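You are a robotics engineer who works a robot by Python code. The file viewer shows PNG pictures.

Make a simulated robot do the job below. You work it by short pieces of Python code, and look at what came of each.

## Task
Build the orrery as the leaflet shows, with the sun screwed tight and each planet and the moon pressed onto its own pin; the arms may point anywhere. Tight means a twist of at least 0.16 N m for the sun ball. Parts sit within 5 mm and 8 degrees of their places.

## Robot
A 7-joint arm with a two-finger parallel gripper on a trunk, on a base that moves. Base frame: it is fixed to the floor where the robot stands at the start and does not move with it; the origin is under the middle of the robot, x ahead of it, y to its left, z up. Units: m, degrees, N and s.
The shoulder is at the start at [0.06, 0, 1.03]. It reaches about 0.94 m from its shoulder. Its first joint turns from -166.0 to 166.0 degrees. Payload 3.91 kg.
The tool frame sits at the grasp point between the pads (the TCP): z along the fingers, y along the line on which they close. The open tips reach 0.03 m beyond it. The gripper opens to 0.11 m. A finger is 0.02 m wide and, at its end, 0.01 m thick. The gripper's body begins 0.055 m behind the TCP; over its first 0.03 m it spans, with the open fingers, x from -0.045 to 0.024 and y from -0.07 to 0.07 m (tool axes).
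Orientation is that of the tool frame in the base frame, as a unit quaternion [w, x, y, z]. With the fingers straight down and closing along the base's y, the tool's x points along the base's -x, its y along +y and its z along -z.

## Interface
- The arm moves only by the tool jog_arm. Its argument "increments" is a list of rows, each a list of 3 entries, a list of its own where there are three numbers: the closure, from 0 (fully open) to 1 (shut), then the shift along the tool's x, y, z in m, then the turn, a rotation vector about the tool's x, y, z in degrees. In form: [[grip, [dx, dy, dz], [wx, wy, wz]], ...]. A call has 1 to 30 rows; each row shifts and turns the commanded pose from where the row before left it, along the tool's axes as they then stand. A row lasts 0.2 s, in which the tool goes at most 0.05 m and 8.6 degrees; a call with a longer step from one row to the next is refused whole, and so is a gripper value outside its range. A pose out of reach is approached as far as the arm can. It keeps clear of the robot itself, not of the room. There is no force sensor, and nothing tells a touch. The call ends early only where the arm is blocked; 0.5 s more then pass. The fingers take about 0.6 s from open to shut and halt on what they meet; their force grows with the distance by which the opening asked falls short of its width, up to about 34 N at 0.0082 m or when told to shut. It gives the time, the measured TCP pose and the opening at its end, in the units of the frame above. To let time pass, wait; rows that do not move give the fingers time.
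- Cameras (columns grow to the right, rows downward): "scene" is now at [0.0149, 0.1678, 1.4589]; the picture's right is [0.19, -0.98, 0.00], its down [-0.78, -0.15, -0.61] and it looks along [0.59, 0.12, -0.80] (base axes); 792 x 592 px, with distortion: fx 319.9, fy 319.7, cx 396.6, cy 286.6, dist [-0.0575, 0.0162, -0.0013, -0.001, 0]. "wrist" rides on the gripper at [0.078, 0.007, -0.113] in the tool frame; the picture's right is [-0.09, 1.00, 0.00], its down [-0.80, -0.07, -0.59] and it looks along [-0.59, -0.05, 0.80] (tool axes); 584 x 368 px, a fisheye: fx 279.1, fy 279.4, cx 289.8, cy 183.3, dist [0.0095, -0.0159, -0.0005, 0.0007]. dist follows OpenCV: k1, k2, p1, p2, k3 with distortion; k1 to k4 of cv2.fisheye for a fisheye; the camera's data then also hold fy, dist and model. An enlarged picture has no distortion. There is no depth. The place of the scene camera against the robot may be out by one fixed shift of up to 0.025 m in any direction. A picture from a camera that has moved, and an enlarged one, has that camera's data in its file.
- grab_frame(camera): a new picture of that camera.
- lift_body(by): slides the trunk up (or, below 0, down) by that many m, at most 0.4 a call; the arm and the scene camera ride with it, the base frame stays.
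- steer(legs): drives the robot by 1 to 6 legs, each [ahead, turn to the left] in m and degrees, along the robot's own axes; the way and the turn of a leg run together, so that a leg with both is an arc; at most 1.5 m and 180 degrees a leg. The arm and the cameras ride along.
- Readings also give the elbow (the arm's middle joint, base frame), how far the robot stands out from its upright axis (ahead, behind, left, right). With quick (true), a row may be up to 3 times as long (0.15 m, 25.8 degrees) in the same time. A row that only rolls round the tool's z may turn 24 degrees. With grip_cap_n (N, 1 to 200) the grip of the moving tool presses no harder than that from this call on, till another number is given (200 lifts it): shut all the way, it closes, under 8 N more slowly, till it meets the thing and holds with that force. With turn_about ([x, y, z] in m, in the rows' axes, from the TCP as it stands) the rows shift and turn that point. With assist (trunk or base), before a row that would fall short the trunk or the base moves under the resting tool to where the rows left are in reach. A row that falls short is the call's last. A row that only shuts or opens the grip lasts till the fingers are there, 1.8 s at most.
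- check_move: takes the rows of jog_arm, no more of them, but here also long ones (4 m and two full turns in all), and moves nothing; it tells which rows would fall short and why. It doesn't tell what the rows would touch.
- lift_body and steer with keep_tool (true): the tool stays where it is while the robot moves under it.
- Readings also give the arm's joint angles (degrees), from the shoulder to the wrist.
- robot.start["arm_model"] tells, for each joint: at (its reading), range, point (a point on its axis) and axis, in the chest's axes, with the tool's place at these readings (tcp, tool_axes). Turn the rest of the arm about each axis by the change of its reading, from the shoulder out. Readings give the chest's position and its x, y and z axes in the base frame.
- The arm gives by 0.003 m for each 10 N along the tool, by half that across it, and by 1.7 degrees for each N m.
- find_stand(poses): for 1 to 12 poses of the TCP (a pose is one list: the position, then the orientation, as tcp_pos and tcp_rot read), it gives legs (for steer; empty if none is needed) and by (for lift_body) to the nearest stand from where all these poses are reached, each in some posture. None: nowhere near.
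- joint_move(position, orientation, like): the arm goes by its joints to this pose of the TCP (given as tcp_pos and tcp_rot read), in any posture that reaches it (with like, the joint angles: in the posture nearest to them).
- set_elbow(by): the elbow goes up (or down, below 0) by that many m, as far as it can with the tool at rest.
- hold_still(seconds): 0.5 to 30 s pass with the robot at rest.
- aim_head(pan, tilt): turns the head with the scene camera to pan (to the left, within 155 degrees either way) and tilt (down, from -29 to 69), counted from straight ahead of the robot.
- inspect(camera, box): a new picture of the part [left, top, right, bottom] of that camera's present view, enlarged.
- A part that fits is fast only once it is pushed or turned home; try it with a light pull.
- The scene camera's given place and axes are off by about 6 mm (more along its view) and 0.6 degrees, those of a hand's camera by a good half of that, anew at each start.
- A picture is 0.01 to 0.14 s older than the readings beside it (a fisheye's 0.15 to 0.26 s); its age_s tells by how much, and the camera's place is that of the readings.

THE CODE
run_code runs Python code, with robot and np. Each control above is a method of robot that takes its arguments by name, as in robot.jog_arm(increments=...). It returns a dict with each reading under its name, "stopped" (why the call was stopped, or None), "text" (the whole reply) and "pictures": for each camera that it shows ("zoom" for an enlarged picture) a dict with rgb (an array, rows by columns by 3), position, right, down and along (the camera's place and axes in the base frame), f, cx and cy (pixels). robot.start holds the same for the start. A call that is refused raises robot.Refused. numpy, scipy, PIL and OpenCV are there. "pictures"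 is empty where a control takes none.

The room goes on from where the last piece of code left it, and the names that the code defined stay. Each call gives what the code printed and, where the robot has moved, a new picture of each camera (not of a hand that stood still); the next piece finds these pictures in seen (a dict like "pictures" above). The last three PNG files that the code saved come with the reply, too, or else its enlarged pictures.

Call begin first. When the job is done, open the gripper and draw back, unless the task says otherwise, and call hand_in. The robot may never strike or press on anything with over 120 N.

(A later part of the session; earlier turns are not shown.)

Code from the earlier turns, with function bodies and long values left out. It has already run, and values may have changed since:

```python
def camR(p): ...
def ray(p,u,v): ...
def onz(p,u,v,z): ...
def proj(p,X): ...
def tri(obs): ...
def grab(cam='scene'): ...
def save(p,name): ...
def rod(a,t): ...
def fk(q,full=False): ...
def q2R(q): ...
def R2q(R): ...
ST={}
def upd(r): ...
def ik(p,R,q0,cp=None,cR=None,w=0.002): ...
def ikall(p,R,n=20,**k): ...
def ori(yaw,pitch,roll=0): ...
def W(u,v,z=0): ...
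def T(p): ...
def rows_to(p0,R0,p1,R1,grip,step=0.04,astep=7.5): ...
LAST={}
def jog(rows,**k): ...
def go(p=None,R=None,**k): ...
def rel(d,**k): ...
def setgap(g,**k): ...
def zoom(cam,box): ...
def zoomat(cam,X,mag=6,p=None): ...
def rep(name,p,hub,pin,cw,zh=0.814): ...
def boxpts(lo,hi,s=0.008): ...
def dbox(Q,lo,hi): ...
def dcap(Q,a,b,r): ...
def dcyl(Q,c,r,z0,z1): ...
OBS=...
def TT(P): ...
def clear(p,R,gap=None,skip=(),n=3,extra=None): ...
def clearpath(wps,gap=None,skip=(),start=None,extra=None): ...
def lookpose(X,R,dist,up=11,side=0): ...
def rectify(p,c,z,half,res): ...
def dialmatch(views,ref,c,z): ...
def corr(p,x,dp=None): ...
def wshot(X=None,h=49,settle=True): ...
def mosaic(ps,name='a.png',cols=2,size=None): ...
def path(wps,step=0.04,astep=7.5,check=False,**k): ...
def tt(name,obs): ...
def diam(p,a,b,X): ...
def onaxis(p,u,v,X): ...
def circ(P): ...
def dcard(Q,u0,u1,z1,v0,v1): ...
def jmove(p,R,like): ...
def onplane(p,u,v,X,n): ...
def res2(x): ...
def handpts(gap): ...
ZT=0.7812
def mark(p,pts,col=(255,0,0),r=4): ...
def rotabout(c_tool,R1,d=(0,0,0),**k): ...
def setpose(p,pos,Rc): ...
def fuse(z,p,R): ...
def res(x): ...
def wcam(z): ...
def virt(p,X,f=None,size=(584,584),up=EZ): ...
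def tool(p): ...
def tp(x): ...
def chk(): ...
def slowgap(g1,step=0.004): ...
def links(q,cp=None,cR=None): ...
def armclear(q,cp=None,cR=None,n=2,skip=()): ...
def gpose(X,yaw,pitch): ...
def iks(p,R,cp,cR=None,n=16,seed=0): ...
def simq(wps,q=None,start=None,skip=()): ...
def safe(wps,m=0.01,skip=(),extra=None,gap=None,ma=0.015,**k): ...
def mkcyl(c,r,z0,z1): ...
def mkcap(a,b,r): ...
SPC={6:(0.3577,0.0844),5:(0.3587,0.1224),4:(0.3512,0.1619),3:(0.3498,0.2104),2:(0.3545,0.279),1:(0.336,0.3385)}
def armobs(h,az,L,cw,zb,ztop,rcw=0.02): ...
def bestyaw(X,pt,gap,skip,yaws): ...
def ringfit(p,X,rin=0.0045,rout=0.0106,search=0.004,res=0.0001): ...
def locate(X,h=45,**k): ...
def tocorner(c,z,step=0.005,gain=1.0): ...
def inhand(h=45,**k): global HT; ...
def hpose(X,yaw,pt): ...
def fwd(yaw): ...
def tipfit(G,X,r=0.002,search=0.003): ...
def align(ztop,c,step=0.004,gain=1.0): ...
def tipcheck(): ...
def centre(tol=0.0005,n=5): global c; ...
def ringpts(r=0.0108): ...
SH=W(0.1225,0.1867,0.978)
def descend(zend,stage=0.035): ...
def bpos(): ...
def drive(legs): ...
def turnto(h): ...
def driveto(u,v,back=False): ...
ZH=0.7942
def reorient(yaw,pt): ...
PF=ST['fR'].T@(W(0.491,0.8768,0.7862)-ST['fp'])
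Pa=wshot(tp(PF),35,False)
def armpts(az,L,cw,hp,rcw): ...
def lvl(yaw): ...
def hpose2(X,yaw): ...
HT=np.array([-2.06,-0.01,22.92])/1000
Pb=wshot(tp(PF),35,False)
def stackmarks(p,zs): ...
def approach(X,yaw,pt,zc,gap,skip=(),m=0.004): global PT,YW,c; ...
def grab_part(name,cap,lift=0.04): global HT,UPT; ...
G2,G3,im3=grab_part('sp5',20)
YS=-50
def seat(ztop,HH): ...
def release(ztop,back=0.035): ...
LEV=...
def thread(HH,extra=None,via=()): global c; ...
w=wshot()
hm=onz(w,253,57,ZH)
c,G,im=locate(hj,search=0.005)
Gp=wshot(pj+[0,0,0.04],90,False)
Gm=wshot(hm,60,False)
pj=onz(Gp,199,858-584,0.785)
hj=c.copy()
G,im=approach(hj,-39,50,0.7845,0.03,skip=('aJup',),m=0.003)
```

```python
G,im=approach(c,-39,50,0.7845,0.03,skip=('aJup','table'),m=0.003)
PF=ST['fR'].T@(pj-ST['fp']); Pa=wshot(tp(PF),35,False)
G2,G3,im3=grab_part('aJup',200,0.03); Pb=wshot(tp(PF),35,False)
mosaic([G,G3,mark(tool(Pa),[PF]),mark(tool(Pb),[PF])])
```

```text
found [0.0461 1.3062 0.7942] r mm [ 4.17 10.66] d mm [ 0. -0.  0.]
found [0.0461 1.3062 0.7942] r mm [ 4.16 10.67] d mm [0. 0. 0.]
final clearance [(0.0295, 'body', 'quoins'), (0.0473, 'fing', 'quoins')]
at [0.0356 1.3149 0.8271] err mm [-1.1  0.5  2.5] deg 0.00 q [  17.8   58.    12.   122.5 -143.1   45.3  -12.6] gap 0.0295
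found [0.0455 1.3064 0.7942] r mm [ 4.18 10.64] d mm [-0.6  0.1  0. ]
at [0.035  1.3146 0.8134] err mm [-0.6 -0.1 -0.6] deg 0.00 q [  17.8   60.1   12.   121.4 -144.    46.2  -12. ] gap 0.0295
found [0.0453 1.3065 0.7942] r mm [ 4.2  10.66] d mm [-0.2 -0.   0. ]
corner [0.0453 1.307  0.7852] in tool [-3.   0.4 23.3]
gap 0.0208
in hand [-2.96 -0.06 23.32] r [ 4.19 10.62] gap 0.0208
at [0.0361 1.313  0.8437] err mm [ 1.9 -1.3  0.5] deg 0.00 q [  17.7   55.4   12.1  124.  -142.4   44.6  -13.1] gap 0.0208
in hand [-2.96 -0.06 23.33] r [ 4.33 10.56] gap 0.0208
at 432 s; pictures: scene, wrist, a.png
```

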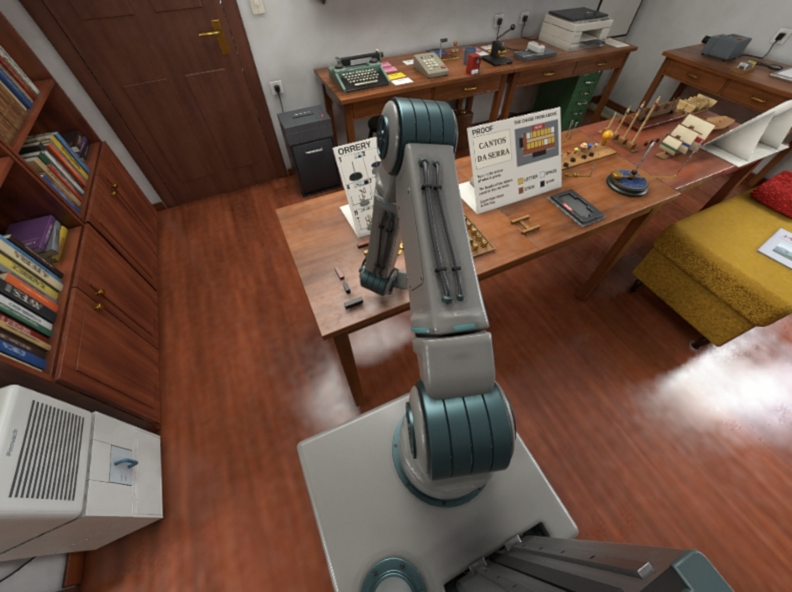

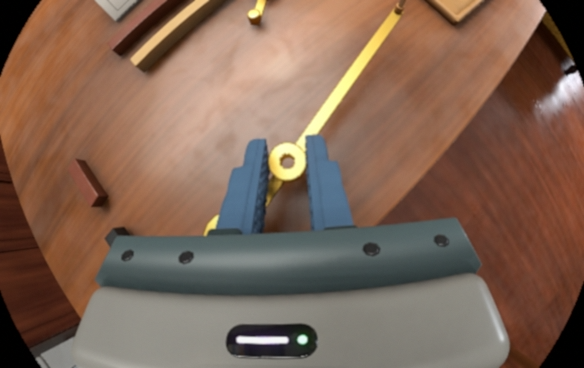

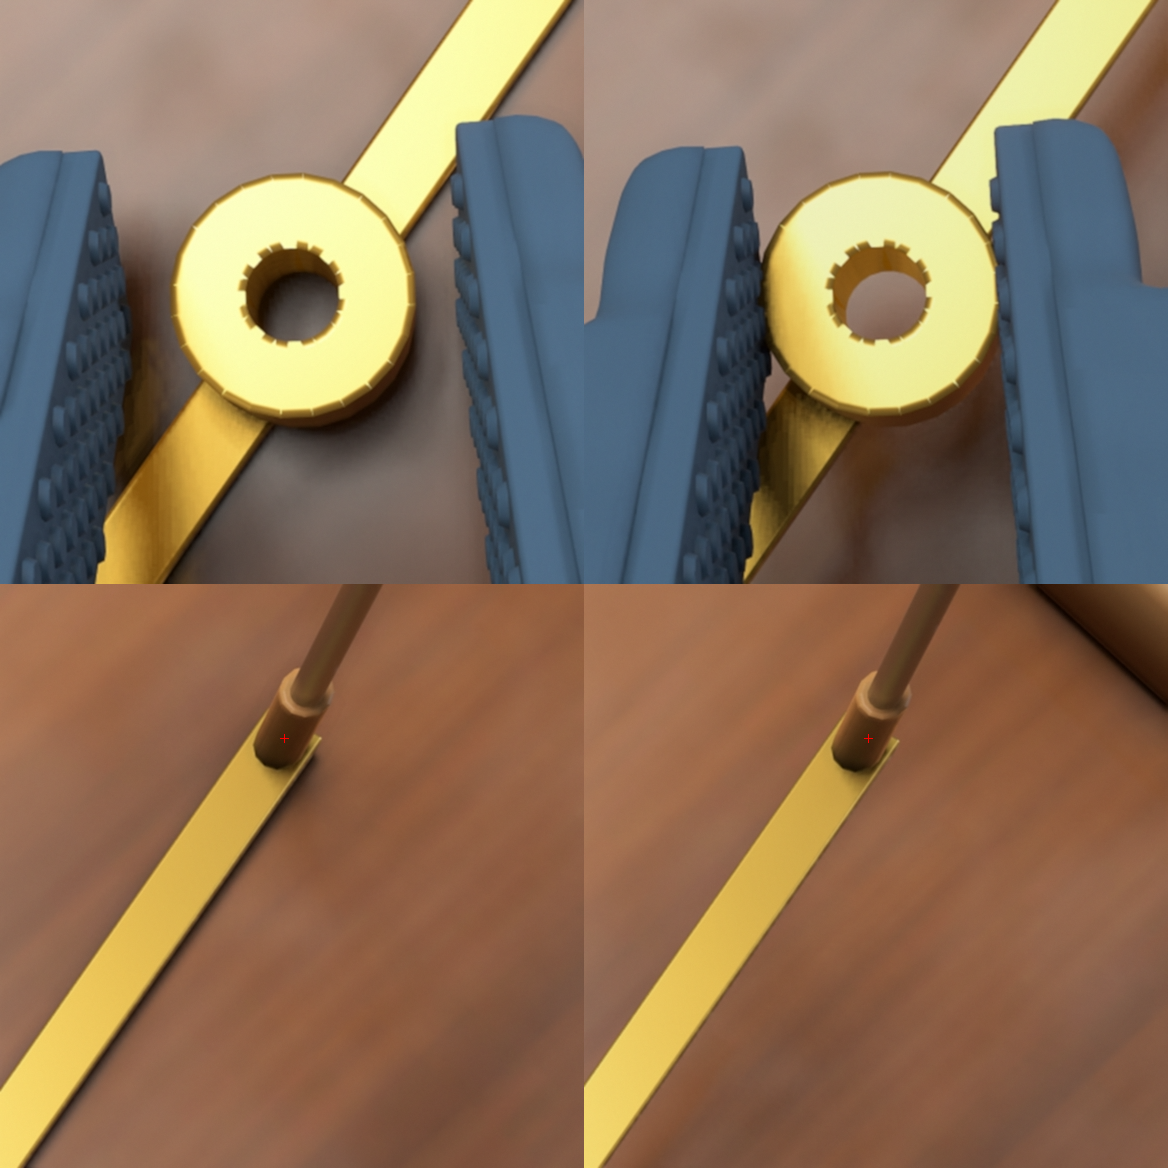

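```python
HELD=armpts(-78,0.141,0.055,0.14,0.018); HT0=HT.copy()
safe([hpose2(W(0.045,1.307,0.92),-39),hpose2(W(-0.03,1.37,1.17),-45)],extra=HELD,step=0.03); print(LAST['r']['stands out'])
driveto(-0.51,0.37); turnto(0); drive([[-0.42-bpos()[0][0],0]])
upd(robot.aim_head(pan=-20,tilt=50))
G3,im3=inhand(search=0.002); Pb=wshot(tp(PF),35,False)
if np.linalg.norm(HT-HT0)<0.0004: HT=HT0
YS=-50; out=thread(0.014,extra=HELD)
mosaic([G3,mark(tool(Pb),[PF])]+out,cols=3,size=(450,450))
```

```text
clear [(0.0284, 'held', 'quoins'), (0.0407, 'held', 'table')] (0.18, 'fore', 'quoins')
at [-0.0382  1.381   1.1906] err mm [0.2 2.2 0.8] deg 0.50 q [  4.9  -3.1  10.4 132.  -54.1  36.1 -88.7] gap 0.0208
   arm [(0.475, 'fore', 'orreryback')]
[0.498, 0.25, 0.258, 0.258]
base (array([-0.5034,  1.4403]), np.float64(-91.53596328685448))
base (array([-0.5215,  0.3611]), np.float64(-90.29915442755))
base (array([-0.5209,  0.3604]), np.float64(-0.393624833299981))
base (array([-0.4188,  0.3608]), np.float64(-0.38809608096420334))
in hand [-2.95 -0.09 23.33] r [ 4.3  10.63] gap 0.0207
clear [(0.0103, 'held', 'shaft'), (0.0232, 'fing', 'shaft')] (0.2, 'fore', 'shaft')
at [0.1022 0.2126 1.0205] err mm [ 0.5  1.1 -0.3] deg 0.30 q [   8.6   26.5    2.1  129.4 -105.    27.7  -37.9] gap 0.0207
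   arm [(0.2, 'fore', 'shaft')]
tip [0.1225 0.1863 0.978 ] [0.002 0.002] [ 0.1002 -0.3731  0.    ] tilt [-0.1654 -0.1051]
at [0.1142 0.1949 1.0149] err mm [ 0.1 -1.1 -0.2] deg 0.28 q [  10.1   28.4    1.2  126.7 -106.3   26.2  -38.8] gap 0.0207
by reading [-0.0471  0.7587]
at [0.1133 0.1955 1.0031] err mm [-0.9 -0.1  0.9] deg 0.00 q [  10.6   30.2    1.8  126.9 -109.8   27.1  -35. ] gap 0.0207
tip [0.1219 0.1869 0.978 ] r [2.02 2.02] tip-hole mm [ 0.24  0.84 -6.1 ]
at [0.1134 0.1957 1.0033] err mm [-0.  -0.5  0. ] deg 0.00 q [  10.6   30.1    1.8  126.9 -109.8   27.1  -35.1] gap 0.0207
tip [0.1218 0.1869 0.978 ] r [2.01 2.01] tip-hole mm [ 0.21  0.79 -6.1 ]
at [0.114  0.1969 1.0027] err mm [ 0.3  0.8 -0.6] deg 0.19 q [  10.4   30.1    1.8  126.8 -109.4   27.1  -35.3] gap 0.0207
tip [0.1223 0.1867 0.978 ] r [2.01 2.01] tip-hole mm [-0.22 -0.18 -6.08]
tip [0.1223 0.1867 0.978 ] r [2.01 2.01] tip-hole mm [-0.16 -0.16 -5.98]
at 460 s; pictures: scene, wrist, a.png
```

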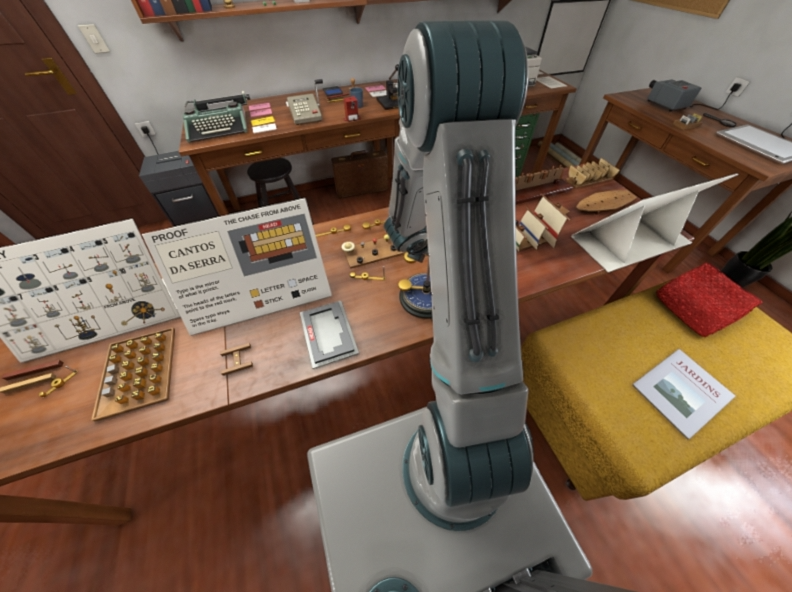

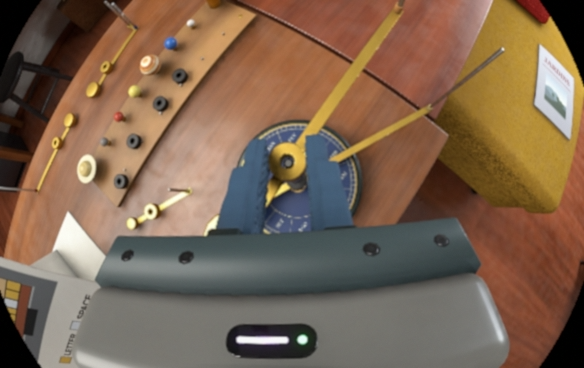

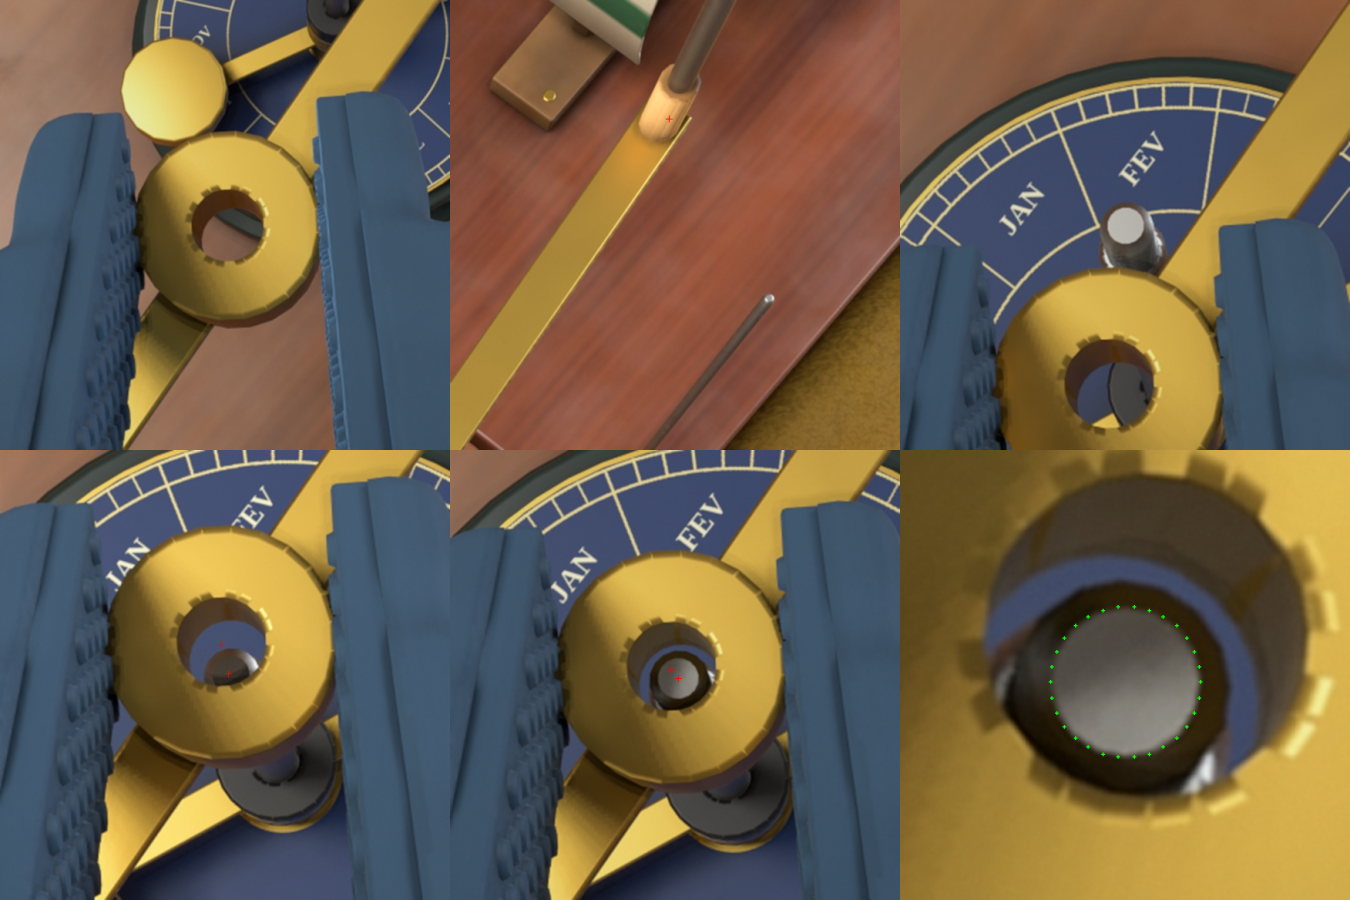

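```python
o=seat(LEV[4],0.014); o.append(release(LEV[4])); mosaic(o,cols=3,size=(500,500))
OBS['aJup']=armobs(T(SH),-89,0.141,0.055,LEV[3],0.99,0.018); OBS['stack']=mkcyl(T(SH),0.011,0.81,LEV[4])
```

```text
at [0.113  0.1962 0.9881] err mm [-0.8 -0.7  0.4] deg 0.16 q [  11.2   32.4    2.6  126.8 -113.2   28.3  -31.3] gap 0.0207
after shoulder: shift in hand mm [ 0.48 -0.21  0.  ] hole [0.1219 0.1865 0.9689]
at [0.1154 0.1967 0.9544] err mm [2.  1.  0.9] deg 0.19 q [  12.7   37.6    4.4  126.3 -120.3   31.4  -23.9] gap 0.0207
   hole [0.1232 0.1869 0.9344] off [0.6 0.3] [(0.137, 'fore', 'shaft')]
at [0.1149 0.196  0.9186] err mm [-0.1 -0.7 -0.5] deg 0.00 q [  14.1   43.2    5.9  125.2 -125.9   34.8  -18.3] gap 0.0207
   hole [0.1222 0.1862 0.8989] off [-0.2 -0.5] [(0.114, 'fore', 'shaft')]
at [0.1141 0.1967 0.8843] err mm [-1.1  0.2  0.4] deg 0.00 q [  15.1   48.7    6.9  123.6 -129.9   37.9  -14.3] gap 0.0207
   hole [0.1221 0.1867 0.8645] off [-0.4 -0.1] [(0.096, 'fore', 'shaft')]
gap 0.0297
at [0.0905 0.223  0.9191] err mm [-1.2  0.2  0.2] deg 0.00 q [  12.6   41.9    7.9  130.1 -125.7   38.4  -15. ] gap 0.0297
at [0.0716 0.2458 0.9184] err mm [ 0.5 -0.  -0.7] deg 0.00 q [  10.7   41.3    9.6  133.8 -124.9   41.5  -12. ] gap 0.0297
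at 473 s; pictures: scene, wrist, a.png
```

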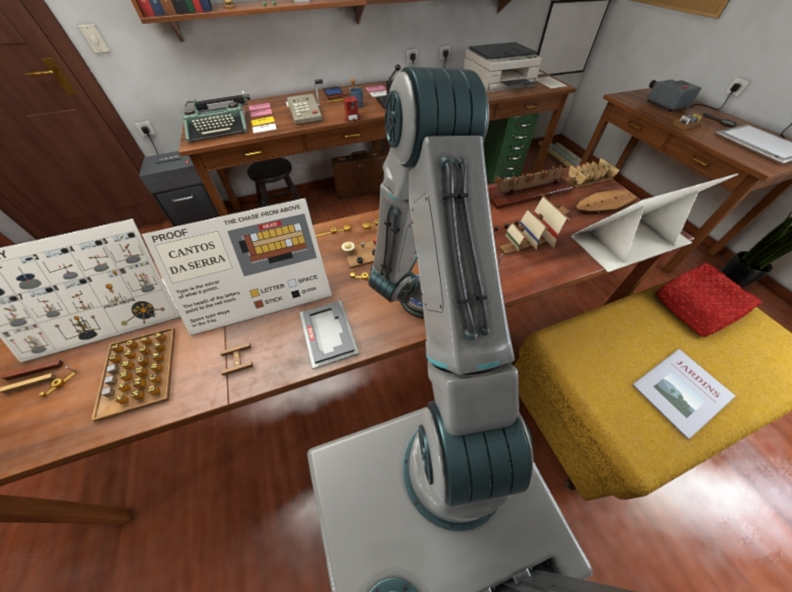

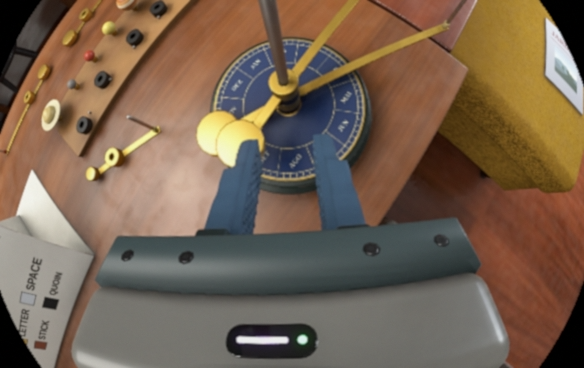

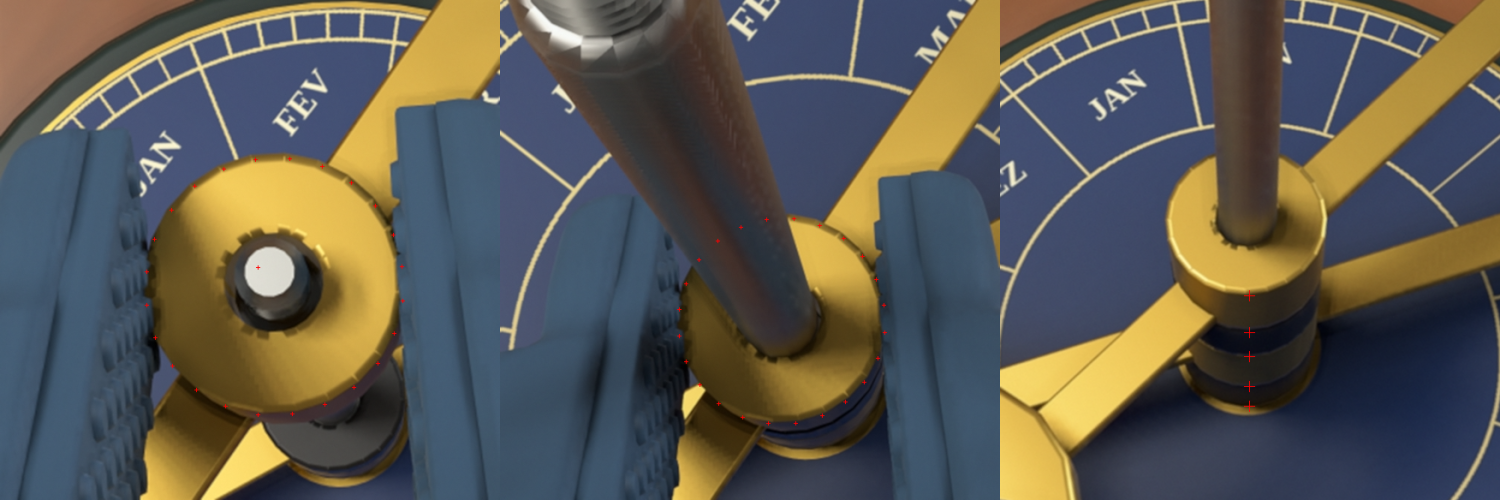

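```python
def fetch_spacer(k,yaw,pt=52):
    setgap(0.028)
    safe([(np.r_[ST['p'][:2],1.08],None),gpose(W(0.25,0.24,1.05),(yaw-50)/2,pt),gpose(W(*SPC[k],0.90),yaw,pt)],m=0.015)
    safe([gpose(W(*SPC[k],0.822),yaw,pt)],m=0.008)
    G,im=approach(W(*SPC[k],0.8005),yaw,pt,0.7935,0.028,skip=('sp%d'%k,'board','table'),m=0.003); print(armclear(ST['q']))
    G2,G3,im3=grab_part('sp%d'%k,20); return [G,G3]
o=fetch_spacer(4,-66)
YS=-50; out=thread(0.010,via=[hpose2(W(0.34,0.17,1.04),-60)])
mosaic(o+out,cols=3,size=(450,450))
```

```text
gap 0.028
clear [(0.0417, 'fing', 'aJup'), (0.0486, 'fing', 'shaft')] (0.113, 'fore', 'proofback')
at [0.346  0.1738 0.9289] err mm [-1.   1.3 -0.3] deg 0.49 q [ 10.3  66.3   8.9  62.4 -60.4  47.  -81. ] gap 0.028
   arm [(0.118, 'fore', 'proofback')]
clear [(0.0098, 'fing', 'jup'), (0.0211, 'fing', 'sp4')] (0.112, 'fore', 'proof')
at [0.349  0.172  0.8503] err mm [ 2.4  0.4 -0.9] deg 0.37 q [  8.9  75.1   6.1  57.5 -62.2  42.9 -76.4] gap 0.028
   arm [(0.113, 'fore', 'proof')]
found [0.3513 0.1622 0.8005] r mm [ 4.18 10.82] d mm [-0.   0.3  0. ]
at [0.349  0.172  0.8505] err mm [ 0.   0.  -0.3] deg 0.27 q [  9.   75.1   6.3  57.4 -62.2  43.1 -77.1] gap 0.028
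found [0.3518 0.161  0.8005] r mm [ 4.35 10.68] d mm [ 0.8 -1.   0. ]
final clearance [(0.0071, 'fing', 'jup'), (0.0105, 'fing', 'peg4')]
at [0.3459 0.1725 0.8327] err mm [-1.9 -0.5 -0.2] deg 0.16 q [  8.6  77.2   5.7  56.1 -62.5  42.4 -76.2] gap 0.028
found [0.3509 0.1622 0.8005] r mm [ 4.45 10.62] d mm [-1.1  0.9  0. ]
at [0.3472 0.1722 0.8232] err mm [ 1.2 -0.1  0.6] deg 0.11 q [  8.5  78.4   5.5  55.  -62.5  42.3 -76.1] gap 0.028
found [0.3515 0.1611 0.8005] r mm [ 4.43 10.58] d mm [ 0.9 -0.9  0. ]
at [0.3471 0.1698 0.823 ] err mm [ 0.7 -2.   1.1] deg 0.00 q [  8.5  78.6   5.5  54.9 -62.5  42.2 -76.1] gap 0.028
found [0.3509 0.161  0.8005] r mm [ 4.4  10.55] d mm [-0.5 -0.3  0. ]
corner [0.3511 0.1603 0.7929] in tool [-4.9 -0.1 23.6]
[(0.096, 'fore', 'aVenus'), (0.102, 'fore', 'shaft')]
gap 0.0207
in hand [-5.36 -0.04 23.25] r [ 4.74 10.59] gap 0.0207
at [0.3459 0.1712 0.8624] err mm [-1.6  1.  -0.4] deg 0.09 q [  9.6  73.6   7.5  58.9 -63.3  43.8 -76.8] gap 0.0207
in hand [-5.19 -0.06 23.38] r [ 4.27 10.76] gap 0.0207
clear [(0.0203, 'fing', 'shaft'), (0.0268, 'fing', 'jup')] (0.116, 'fore', 'proof')
at [0.1024 0.2093 1.0167] err mm [-0.5 -0.8 -1.9] deg 0.39 q [  10.6   26.7    3.4  128.5 -101.8   26.1  -42.7] gap 0.0207
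   arm [(0.196, 'fore', 'shaft')]
tip [0.1217 0.1869 0.978 ] [0.002 0.002] [-0.8131  0.0262  0.    ] tilt [ 0.0678 -0.0989]
at [0.115  0.195  1.0135] err mm [-0.4  0.6  0.6] deg 0.00 q [  11.8   28.6    2.4  125.6 -101.8   24.8  -44.5] gap 0.0207
by reading [ 0.0298 -0.006 ]
at [0.1155 0.1944 1.0013] err mm [ 0.7 -0.6  0.6] deg 0.19 q [  12.2   30.4    2.9  125.6 -105.8   25.5  -40.4] gap 0.0206
tip [0.1222 0.1871 0.978 ] r [2.06 2.06] tip-hole mm [-0.29  0.35 -2.51]
tip [0.1221 0.1871 0.978 ] r [2.06 2.06] tip-hole mm [-0.35  0.35 -2.56]
at 497 s; pictures: scene, wrist, a.png
```

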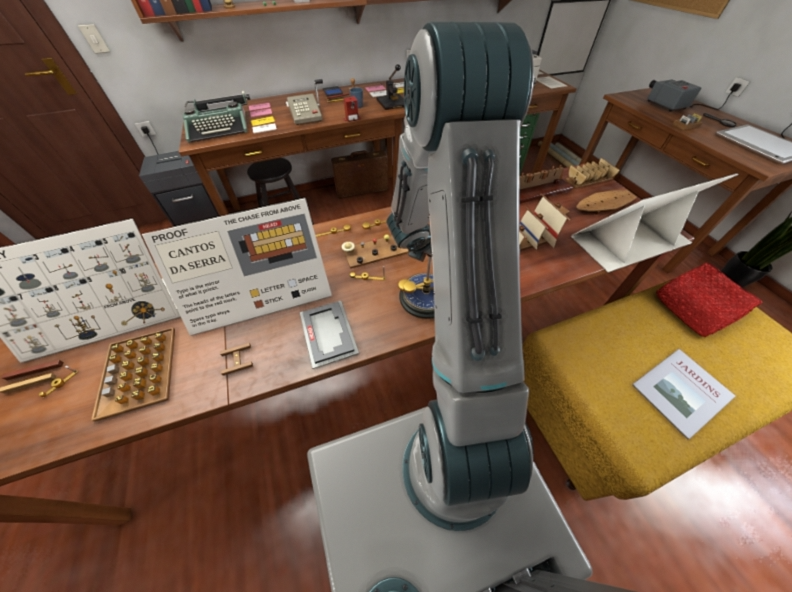

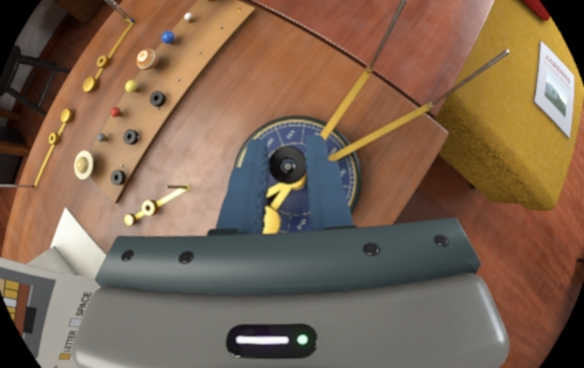

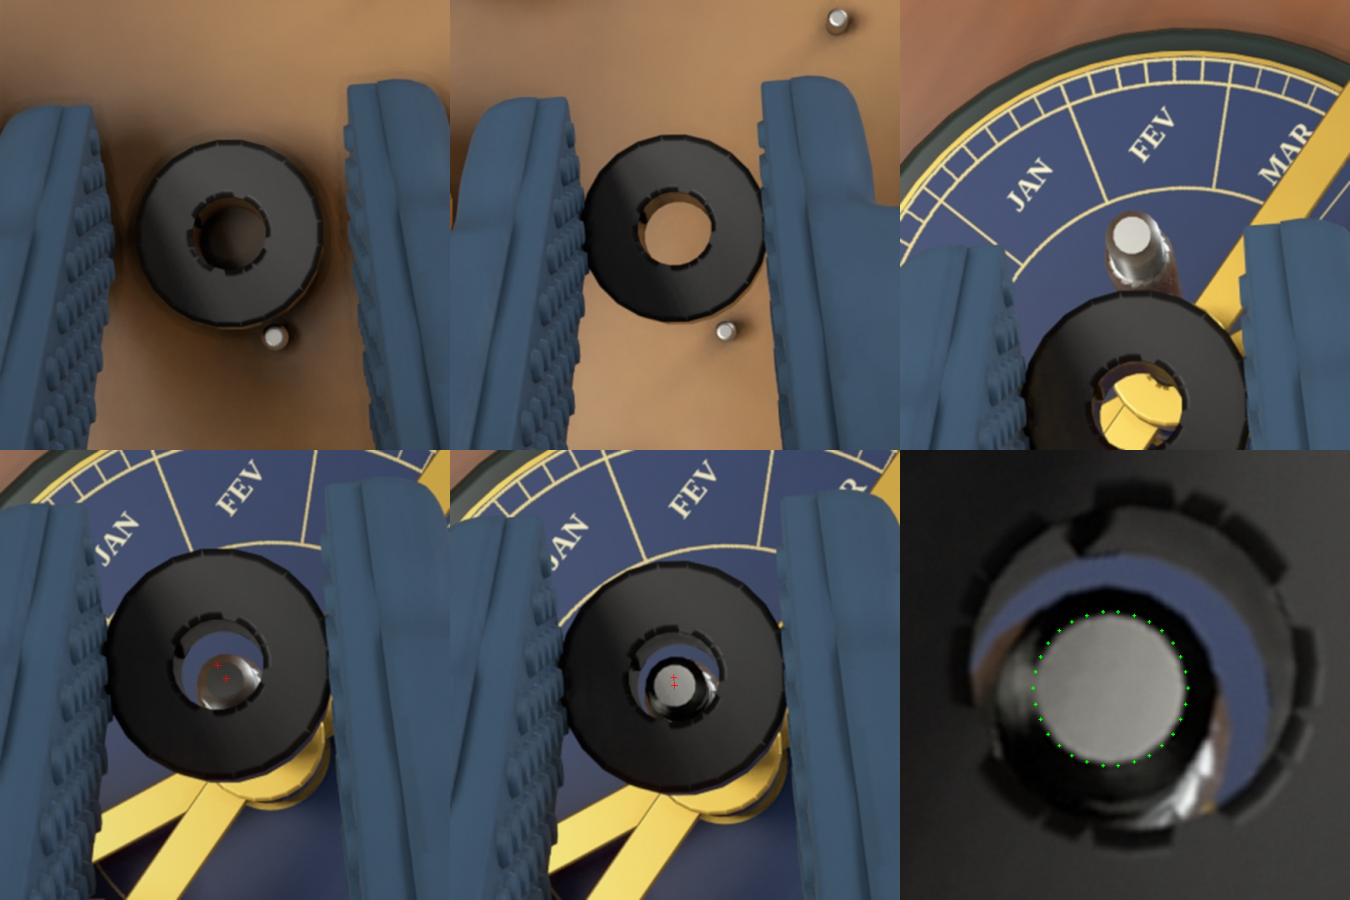

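```python
o=seat(LEV[5],0.010); o.append(release(LEV[5])); mosaic(o,cols=3,size=(500,500)); OBS['stack']=mkcyl(T(SH),0.011,0.81,LEV[5])
safe([(np.r_[ST['p'][:2],1.10],None),gpose(W(0.36,0.30,1.05),-35,58)],m=0.015)
Ma=wshot(W(0.51,0.40,0.80),80); Ea=wshot(W(0.51,0.19,0.80),80,False); mosaic([Ma,Ea],'b.png')
```

```text
at [0.1161 0.1947 0.9854] err mm [ 0.6  0.4 -1.3] deg 0.00 q [  12.8   32.6    3.6  125.6 -110.    26.5  -35.9] gap 0.0206
after shoulder: shift in hand mm [-0.21  0.1   0.  ] hole [0.1222 0.1866 0.9639]
at [0.116  0.1949 0.9541] err mm [-0.4  0.  -1.1] deg 0.00 q [  14.1   37.2    5.3  125.3 -117.    29.3  -28.6] gap 0.0206
   hole [0.1223 0.1869 0.9332] off [-0.2  0.2] [(0.135, 'fore', 'shaft')]
at [0.1169 0.1953 0.9257] err mm [0.8 0.8 0.5] deg 0.11 q [  15.4   41.7    6.7  124.6 -122.2   31.9  -23.6] gap 0.0206
   hole [0.1229 0.187  0.905 ] off [0.3 0.4] [(0.116, 'fore', 'shaft')]
at [0.1153 0.1939 0.8954] err mm [-0.9 -1.4 -0. ] deg 0.11 q [  16.5   46.4    7.8  123.4 -126.6   34.8  -19.4] gap 0.0206
   hole [0.1223 0.186  0.8745] off [-0.  -0.8] [(0.098, 'fore', 'shaft')]
gap 0.0294
at [0.0935 0.221  0.9308] err mm [0.7 0.3 0.5] deg 0.11 q [  13.9   39.7    8.6  129.5 -122.1   35.2  -20.3] gap 0.0294
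at [0.073  0.2428 0.9296] err mm [-0.8 -1.4 -1.2] deg 0.00 q [  12.2   38.8   10.4  133.4 -121.8   38.2  -17. ] gap 0.0294
clear [(0.0464, 'fing', 'shaft'), (0.0519, 'fing', 'aJup')] (0.159, 'fore', 'proofback')
at [0.3541 0.303  1.0801] err mm [ 1.3 -1.4 -0.1] deg 0.51 q [  12.4   48.8   23.5   72.1  -52.5   45.4 -112.5] gap 0.0294
   arm [(0.161, 'fore', 'proofback')]
at 514 s; pictures: scene, wrist, a.png, b.png
```

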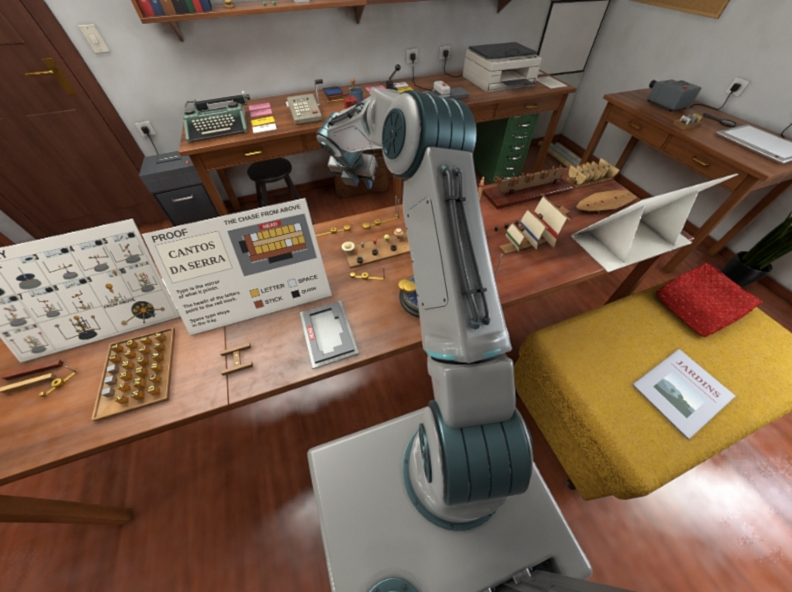

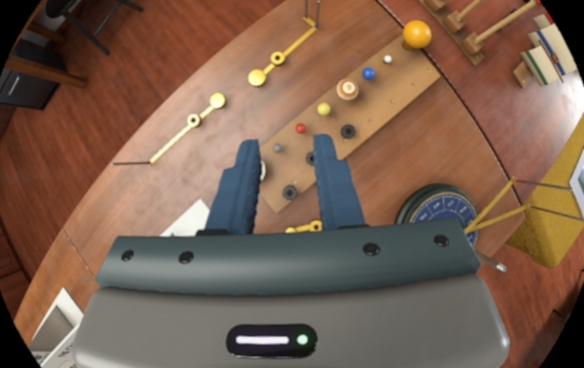

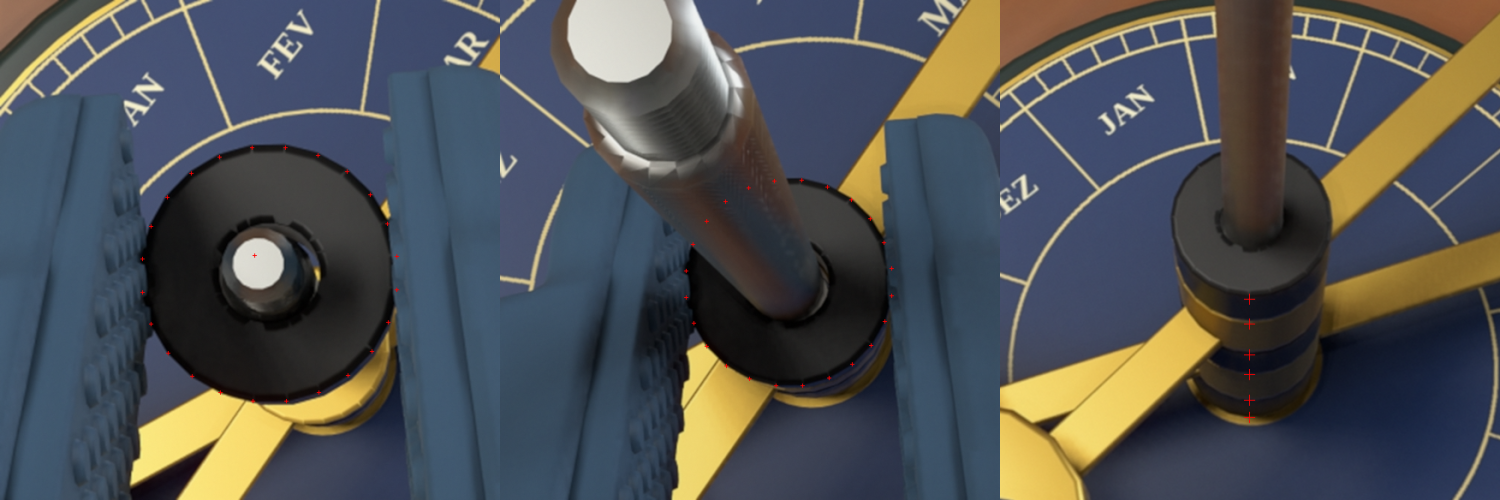

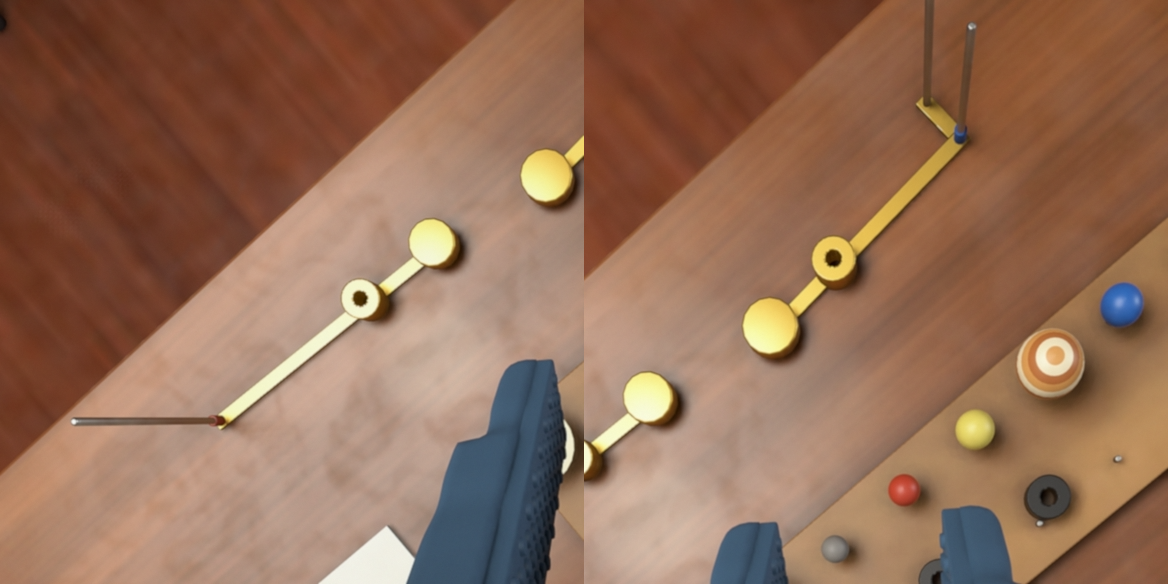

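```python
hM=onz(Ma,360,298,ZH); pM=onz(Ma,221,420,0.785); cM=onz(Ma,432,242,ZH); hE=onz(Ea,833-584,257,ZH); pE=onz(Ea,960-584,139,0.785); pMo=onz(Ea,927-584,104,0.783); cE=onz(Ea,771-584,325,ZH)
def azl(a,b): d=T(b)-T(a); return round(float(np.hypot(*d[:2])),4),round(float(np.degrees(np.arctan2(d[1],d[0]))),1)
print(T(hM),azl(hM,pM),azl(hM,cM),'top',onaxis(Ma,74,422,pM)); print(T(hE),azl(hE,pE),azl(hE,pMo),azl(pE,pMo),azl(hE,cE),'top',onaxis(Ea,971-584,27,pE))
print('card foot corner',T(onz(Ma,386,527,ZT)))
OBS['aMars']=armobs(T(hM),azl(hM,pM)[1],azl(hM,pM)[0],0.049,ZT,0.875,0.0135); OBS['aEarth']=armobs(T(hE),azl(hE,pE)[1],azl(hE,pE)[0],0.046,ZT,0.875,0.015); OBS['aMoonpin']=mkcap(T(pMo),T(pMo)+[0,0,0.09],0.003)
drive([[0.11,0]]); print(T(ST['p']),armclear(ST['q']))
for yw,pt in [(5,55),(15,55),(25,55),(15,58)]:
    wp=[gpose(W(0.48,0.33,1.0),yw,pt),gpose(np.r_[hM[:2],0.90],yw,pt),gpose(np.r_[hM[:2],0.7845],yw,pt)]
    print(yw,pt,simq(wp),clear(*wp[-1],0.03,skip=('aMars','table'),n=3),path(wp,check=True))
```

```text
[0.5201 0.3847 0.7942] (0.1102, 88.2) (0.0506, -93.3) top 0.892683260703397
[0.5089 0.2183 0.7942] (0.0864, -86.0) (0.0903, -70.2) (0.0246, 3.0) (0.0452, 96.6) top 0.8674690076144682
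card foot corner [0.4165 0.4617 0.7812]
base (array([-0.3095,  0.3604]), np.float64(-0.4227731563770476))
[0.4654 0.3019 1.0802] [(0.156, 'fore', 'proof'), (0.161, 'fore', 'proofback')]
5 55 (array([  10.,   78.,   24.,   61.,  -66.,   14., -137.]), (0.027, 'fore', 'proof')) [(0.0135, 'body', 'proofback'), (0.0218, 'body', 'sat'), (0.0329, 'wrist', 'proof')] every row is in reach
15 55 (array([  17.,   82.,   35.,   60.,  -62.,   17., -159.]), (0.049, 'fore', 'proof')) [(0.0231, 'body', 'sat'), (0.0273, 'body', 'proofback'), (0.0473, 'wrist', 'proofback')] every row is in reach
25 55 (array([  22.,   87.,   47.,   57.,  -58.,   22., -183.]), (0.071, 'fore', 'proof')) [(0.0212, 'body', 'sat'), (0.0384, 'body', 'proofback'), (0.0455, 'body', 'aEarth')] would fall short: row 16 (row 16: joint 7 at its end (1 is at the shoulder); short by 0.03 m and 0.0 degrees; another posture of the arm reaches the last pose; with assist the robot looks for a place from which the rows are in reach)
15 58 (array([  17.,   83.,   38.,   57.,  -59.,   22., -165.]), (0.049, 'fore', 'proofback')) [(0.0273, 'body', 'proofback'), (0.0279, 'body', 'sat'), (0.0473, 'wrist', 'proofback')] every row is in reach
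at 515 s; pictures: scene, wrist
```

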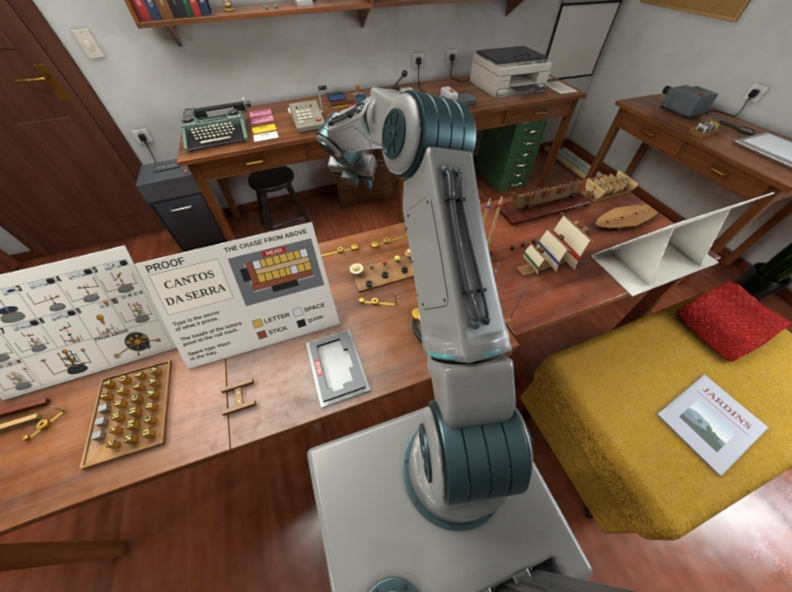

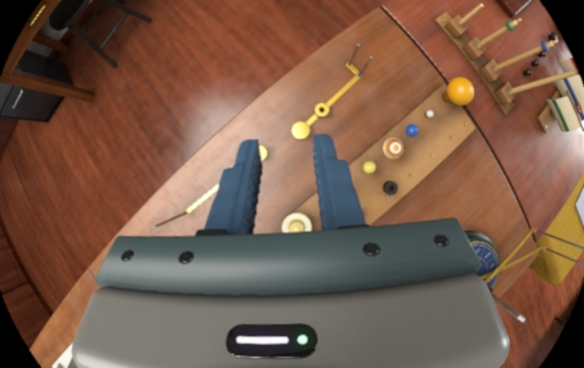

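```python
setgap(0.030)
safe([gpose(W(0.48,0.33,1.0),12,55),gpose(np.r_[hM[:2],0.88],12,55)],m=0.015)
print(T(ST['elbow'])); Z=zoomat('scene',W(0.35,0.40,0.98),2.5)
```

```text
gap 0.0294
clear [(0.026, 'body', 'proofback'), (0.0463, 'wrist', 'proofback')] (0.044, 'fore', 'proof')
at [0.5104 0.3827 0.9102] err mm [-0.   0.   0.5] deg 0.07 q [  18.1   70.7   36.1   67.   -59.8   21.4 -155. ] gap 0.0294
   arm [(0.044, 'fore', 'proof')]
[0.1036 0.2652 1.2555]
at 518 s; pictures: scene, wrist, 1087_zoom.png
```

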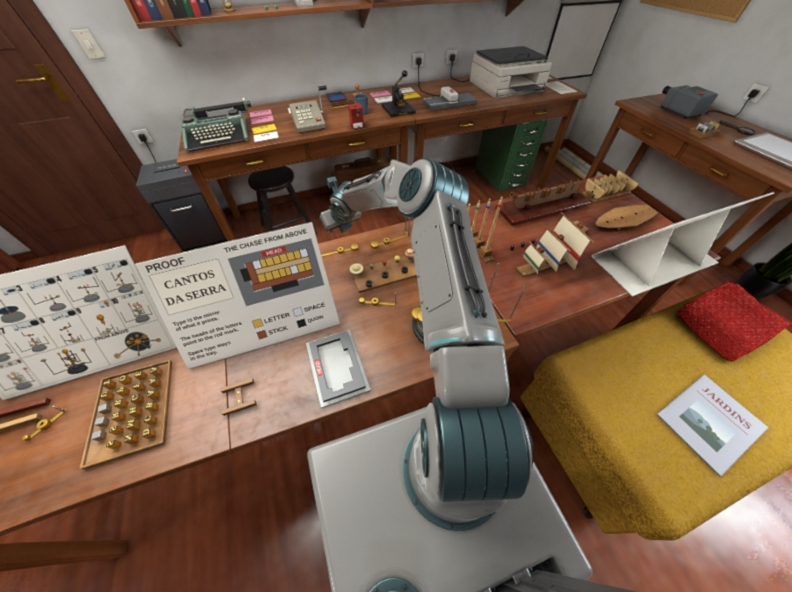

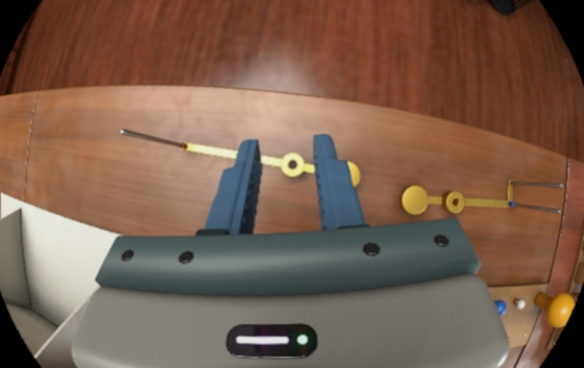

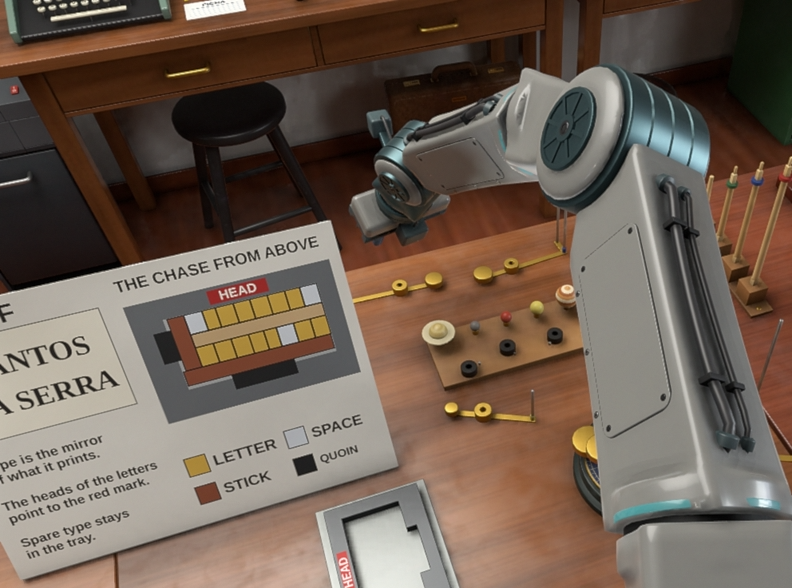

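```python
safe([gpose(np.r_[hM[:2],0.815],12,55)],m=0.008)
G,im=approach(hM,12,55,0.7847,0.03,skip=('aMars','table'),m=0.003); print(armclear(ST['q']))
PF=ST['fR'].T@(pM-ST['fp']); Pa=wshot(tp(PF),35,False); Z=zoomat('scene',W(0.45,0.38,0.88),3.5)
G2,G3,im3=grab_part('aMars',200,0.03); Pb=wshot(tp(PF),35,False)
mosaic([G,G3,mark(tool(Pa),[PF]),mark(tool(Pb),[PF])]); save(Z,'b.png')
```

```text
clear [(0.0196, 'fing', 'aMars'), (0.0234, 'body', 'proofback')] (0.042, 'fore', 'proof')
at [0.5087 0.3837 0.8439] err mm [-1.9  0.5 -0.8] deg 0.06 q [  15.5   76.8   31.9   63.5  -61.9   16.8 -152.6] gap 0.0294
   arm [(0.045, 'fore', 'proofback')]
found [0.5205 0.3842 0.7942] r mm [ 4.2  10.65] d mm [ 0.6 -0.4  0. ]
found [0.5204 0.3842 0.7942] r mm [ 4.19 10.66] d mm [-0.1 -0.   0. ]
final clearance [(0.0233, 'body', 'sat'), (0.024, 'body', 'proofback')]
at [0.5126 0.3814 0.8258] err mm [ 1.8 -0.6 -0.5] deg 0.00 q [  15.4   79.6   32.5   60.7  -62.    16.9 -154.1] gap 0.0294
found [0.5212 0.3849 0.7942] r mm [ 4.19 10.63] d mm [0.5 0.9 0. ]
at [0.5109 0.3836 0.8154] err mm [-0.5  0.9  1.6] deg 0.00 q [  14.8   80.7   31.6   59.9  -62.3   16.  -153.5] gap 0.0294
found [0.5205 0.3853 0.7942] r mm [ 4.21 10.67] d mm [-0.8  0.2  0. ]
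at [0.5118 0.3841 0.8148] err mm [0.8 0.9 0. ] deg 0.00 q [  14.9   80.7   31.6   60.   -62.3   15.9 -153.5] gap 0.0294
found [0.5208 0.3861 0.7942] r mm [ 4.19 10.63] d mm [0.1 0.8 0. ]
corner [0.5209 0.3857 0.7853] in tool [-3.9 -0.4 22.7]
[(0.047, 'fore', 'proofback'), (0.053, 'fore', 'proof')]
gap 0.0205
in hand [-3.91 -0.   22.66] r [ 4.23 10.67] gap 0.0205
at [0.5116 0.3822 0.8434] err mm [-0.9 -0.9 -0.9] deg 0.15 q [  15.8   77.2   32.5   62.9  -61.7   17.2 -153.5] gap 0.0205
in hand [-3.67 -0.07 22.82] r [ 4.19 10.4 ] gap 0.0205
at 528 s; pictures: scene, wrist, a.png, b.png
```

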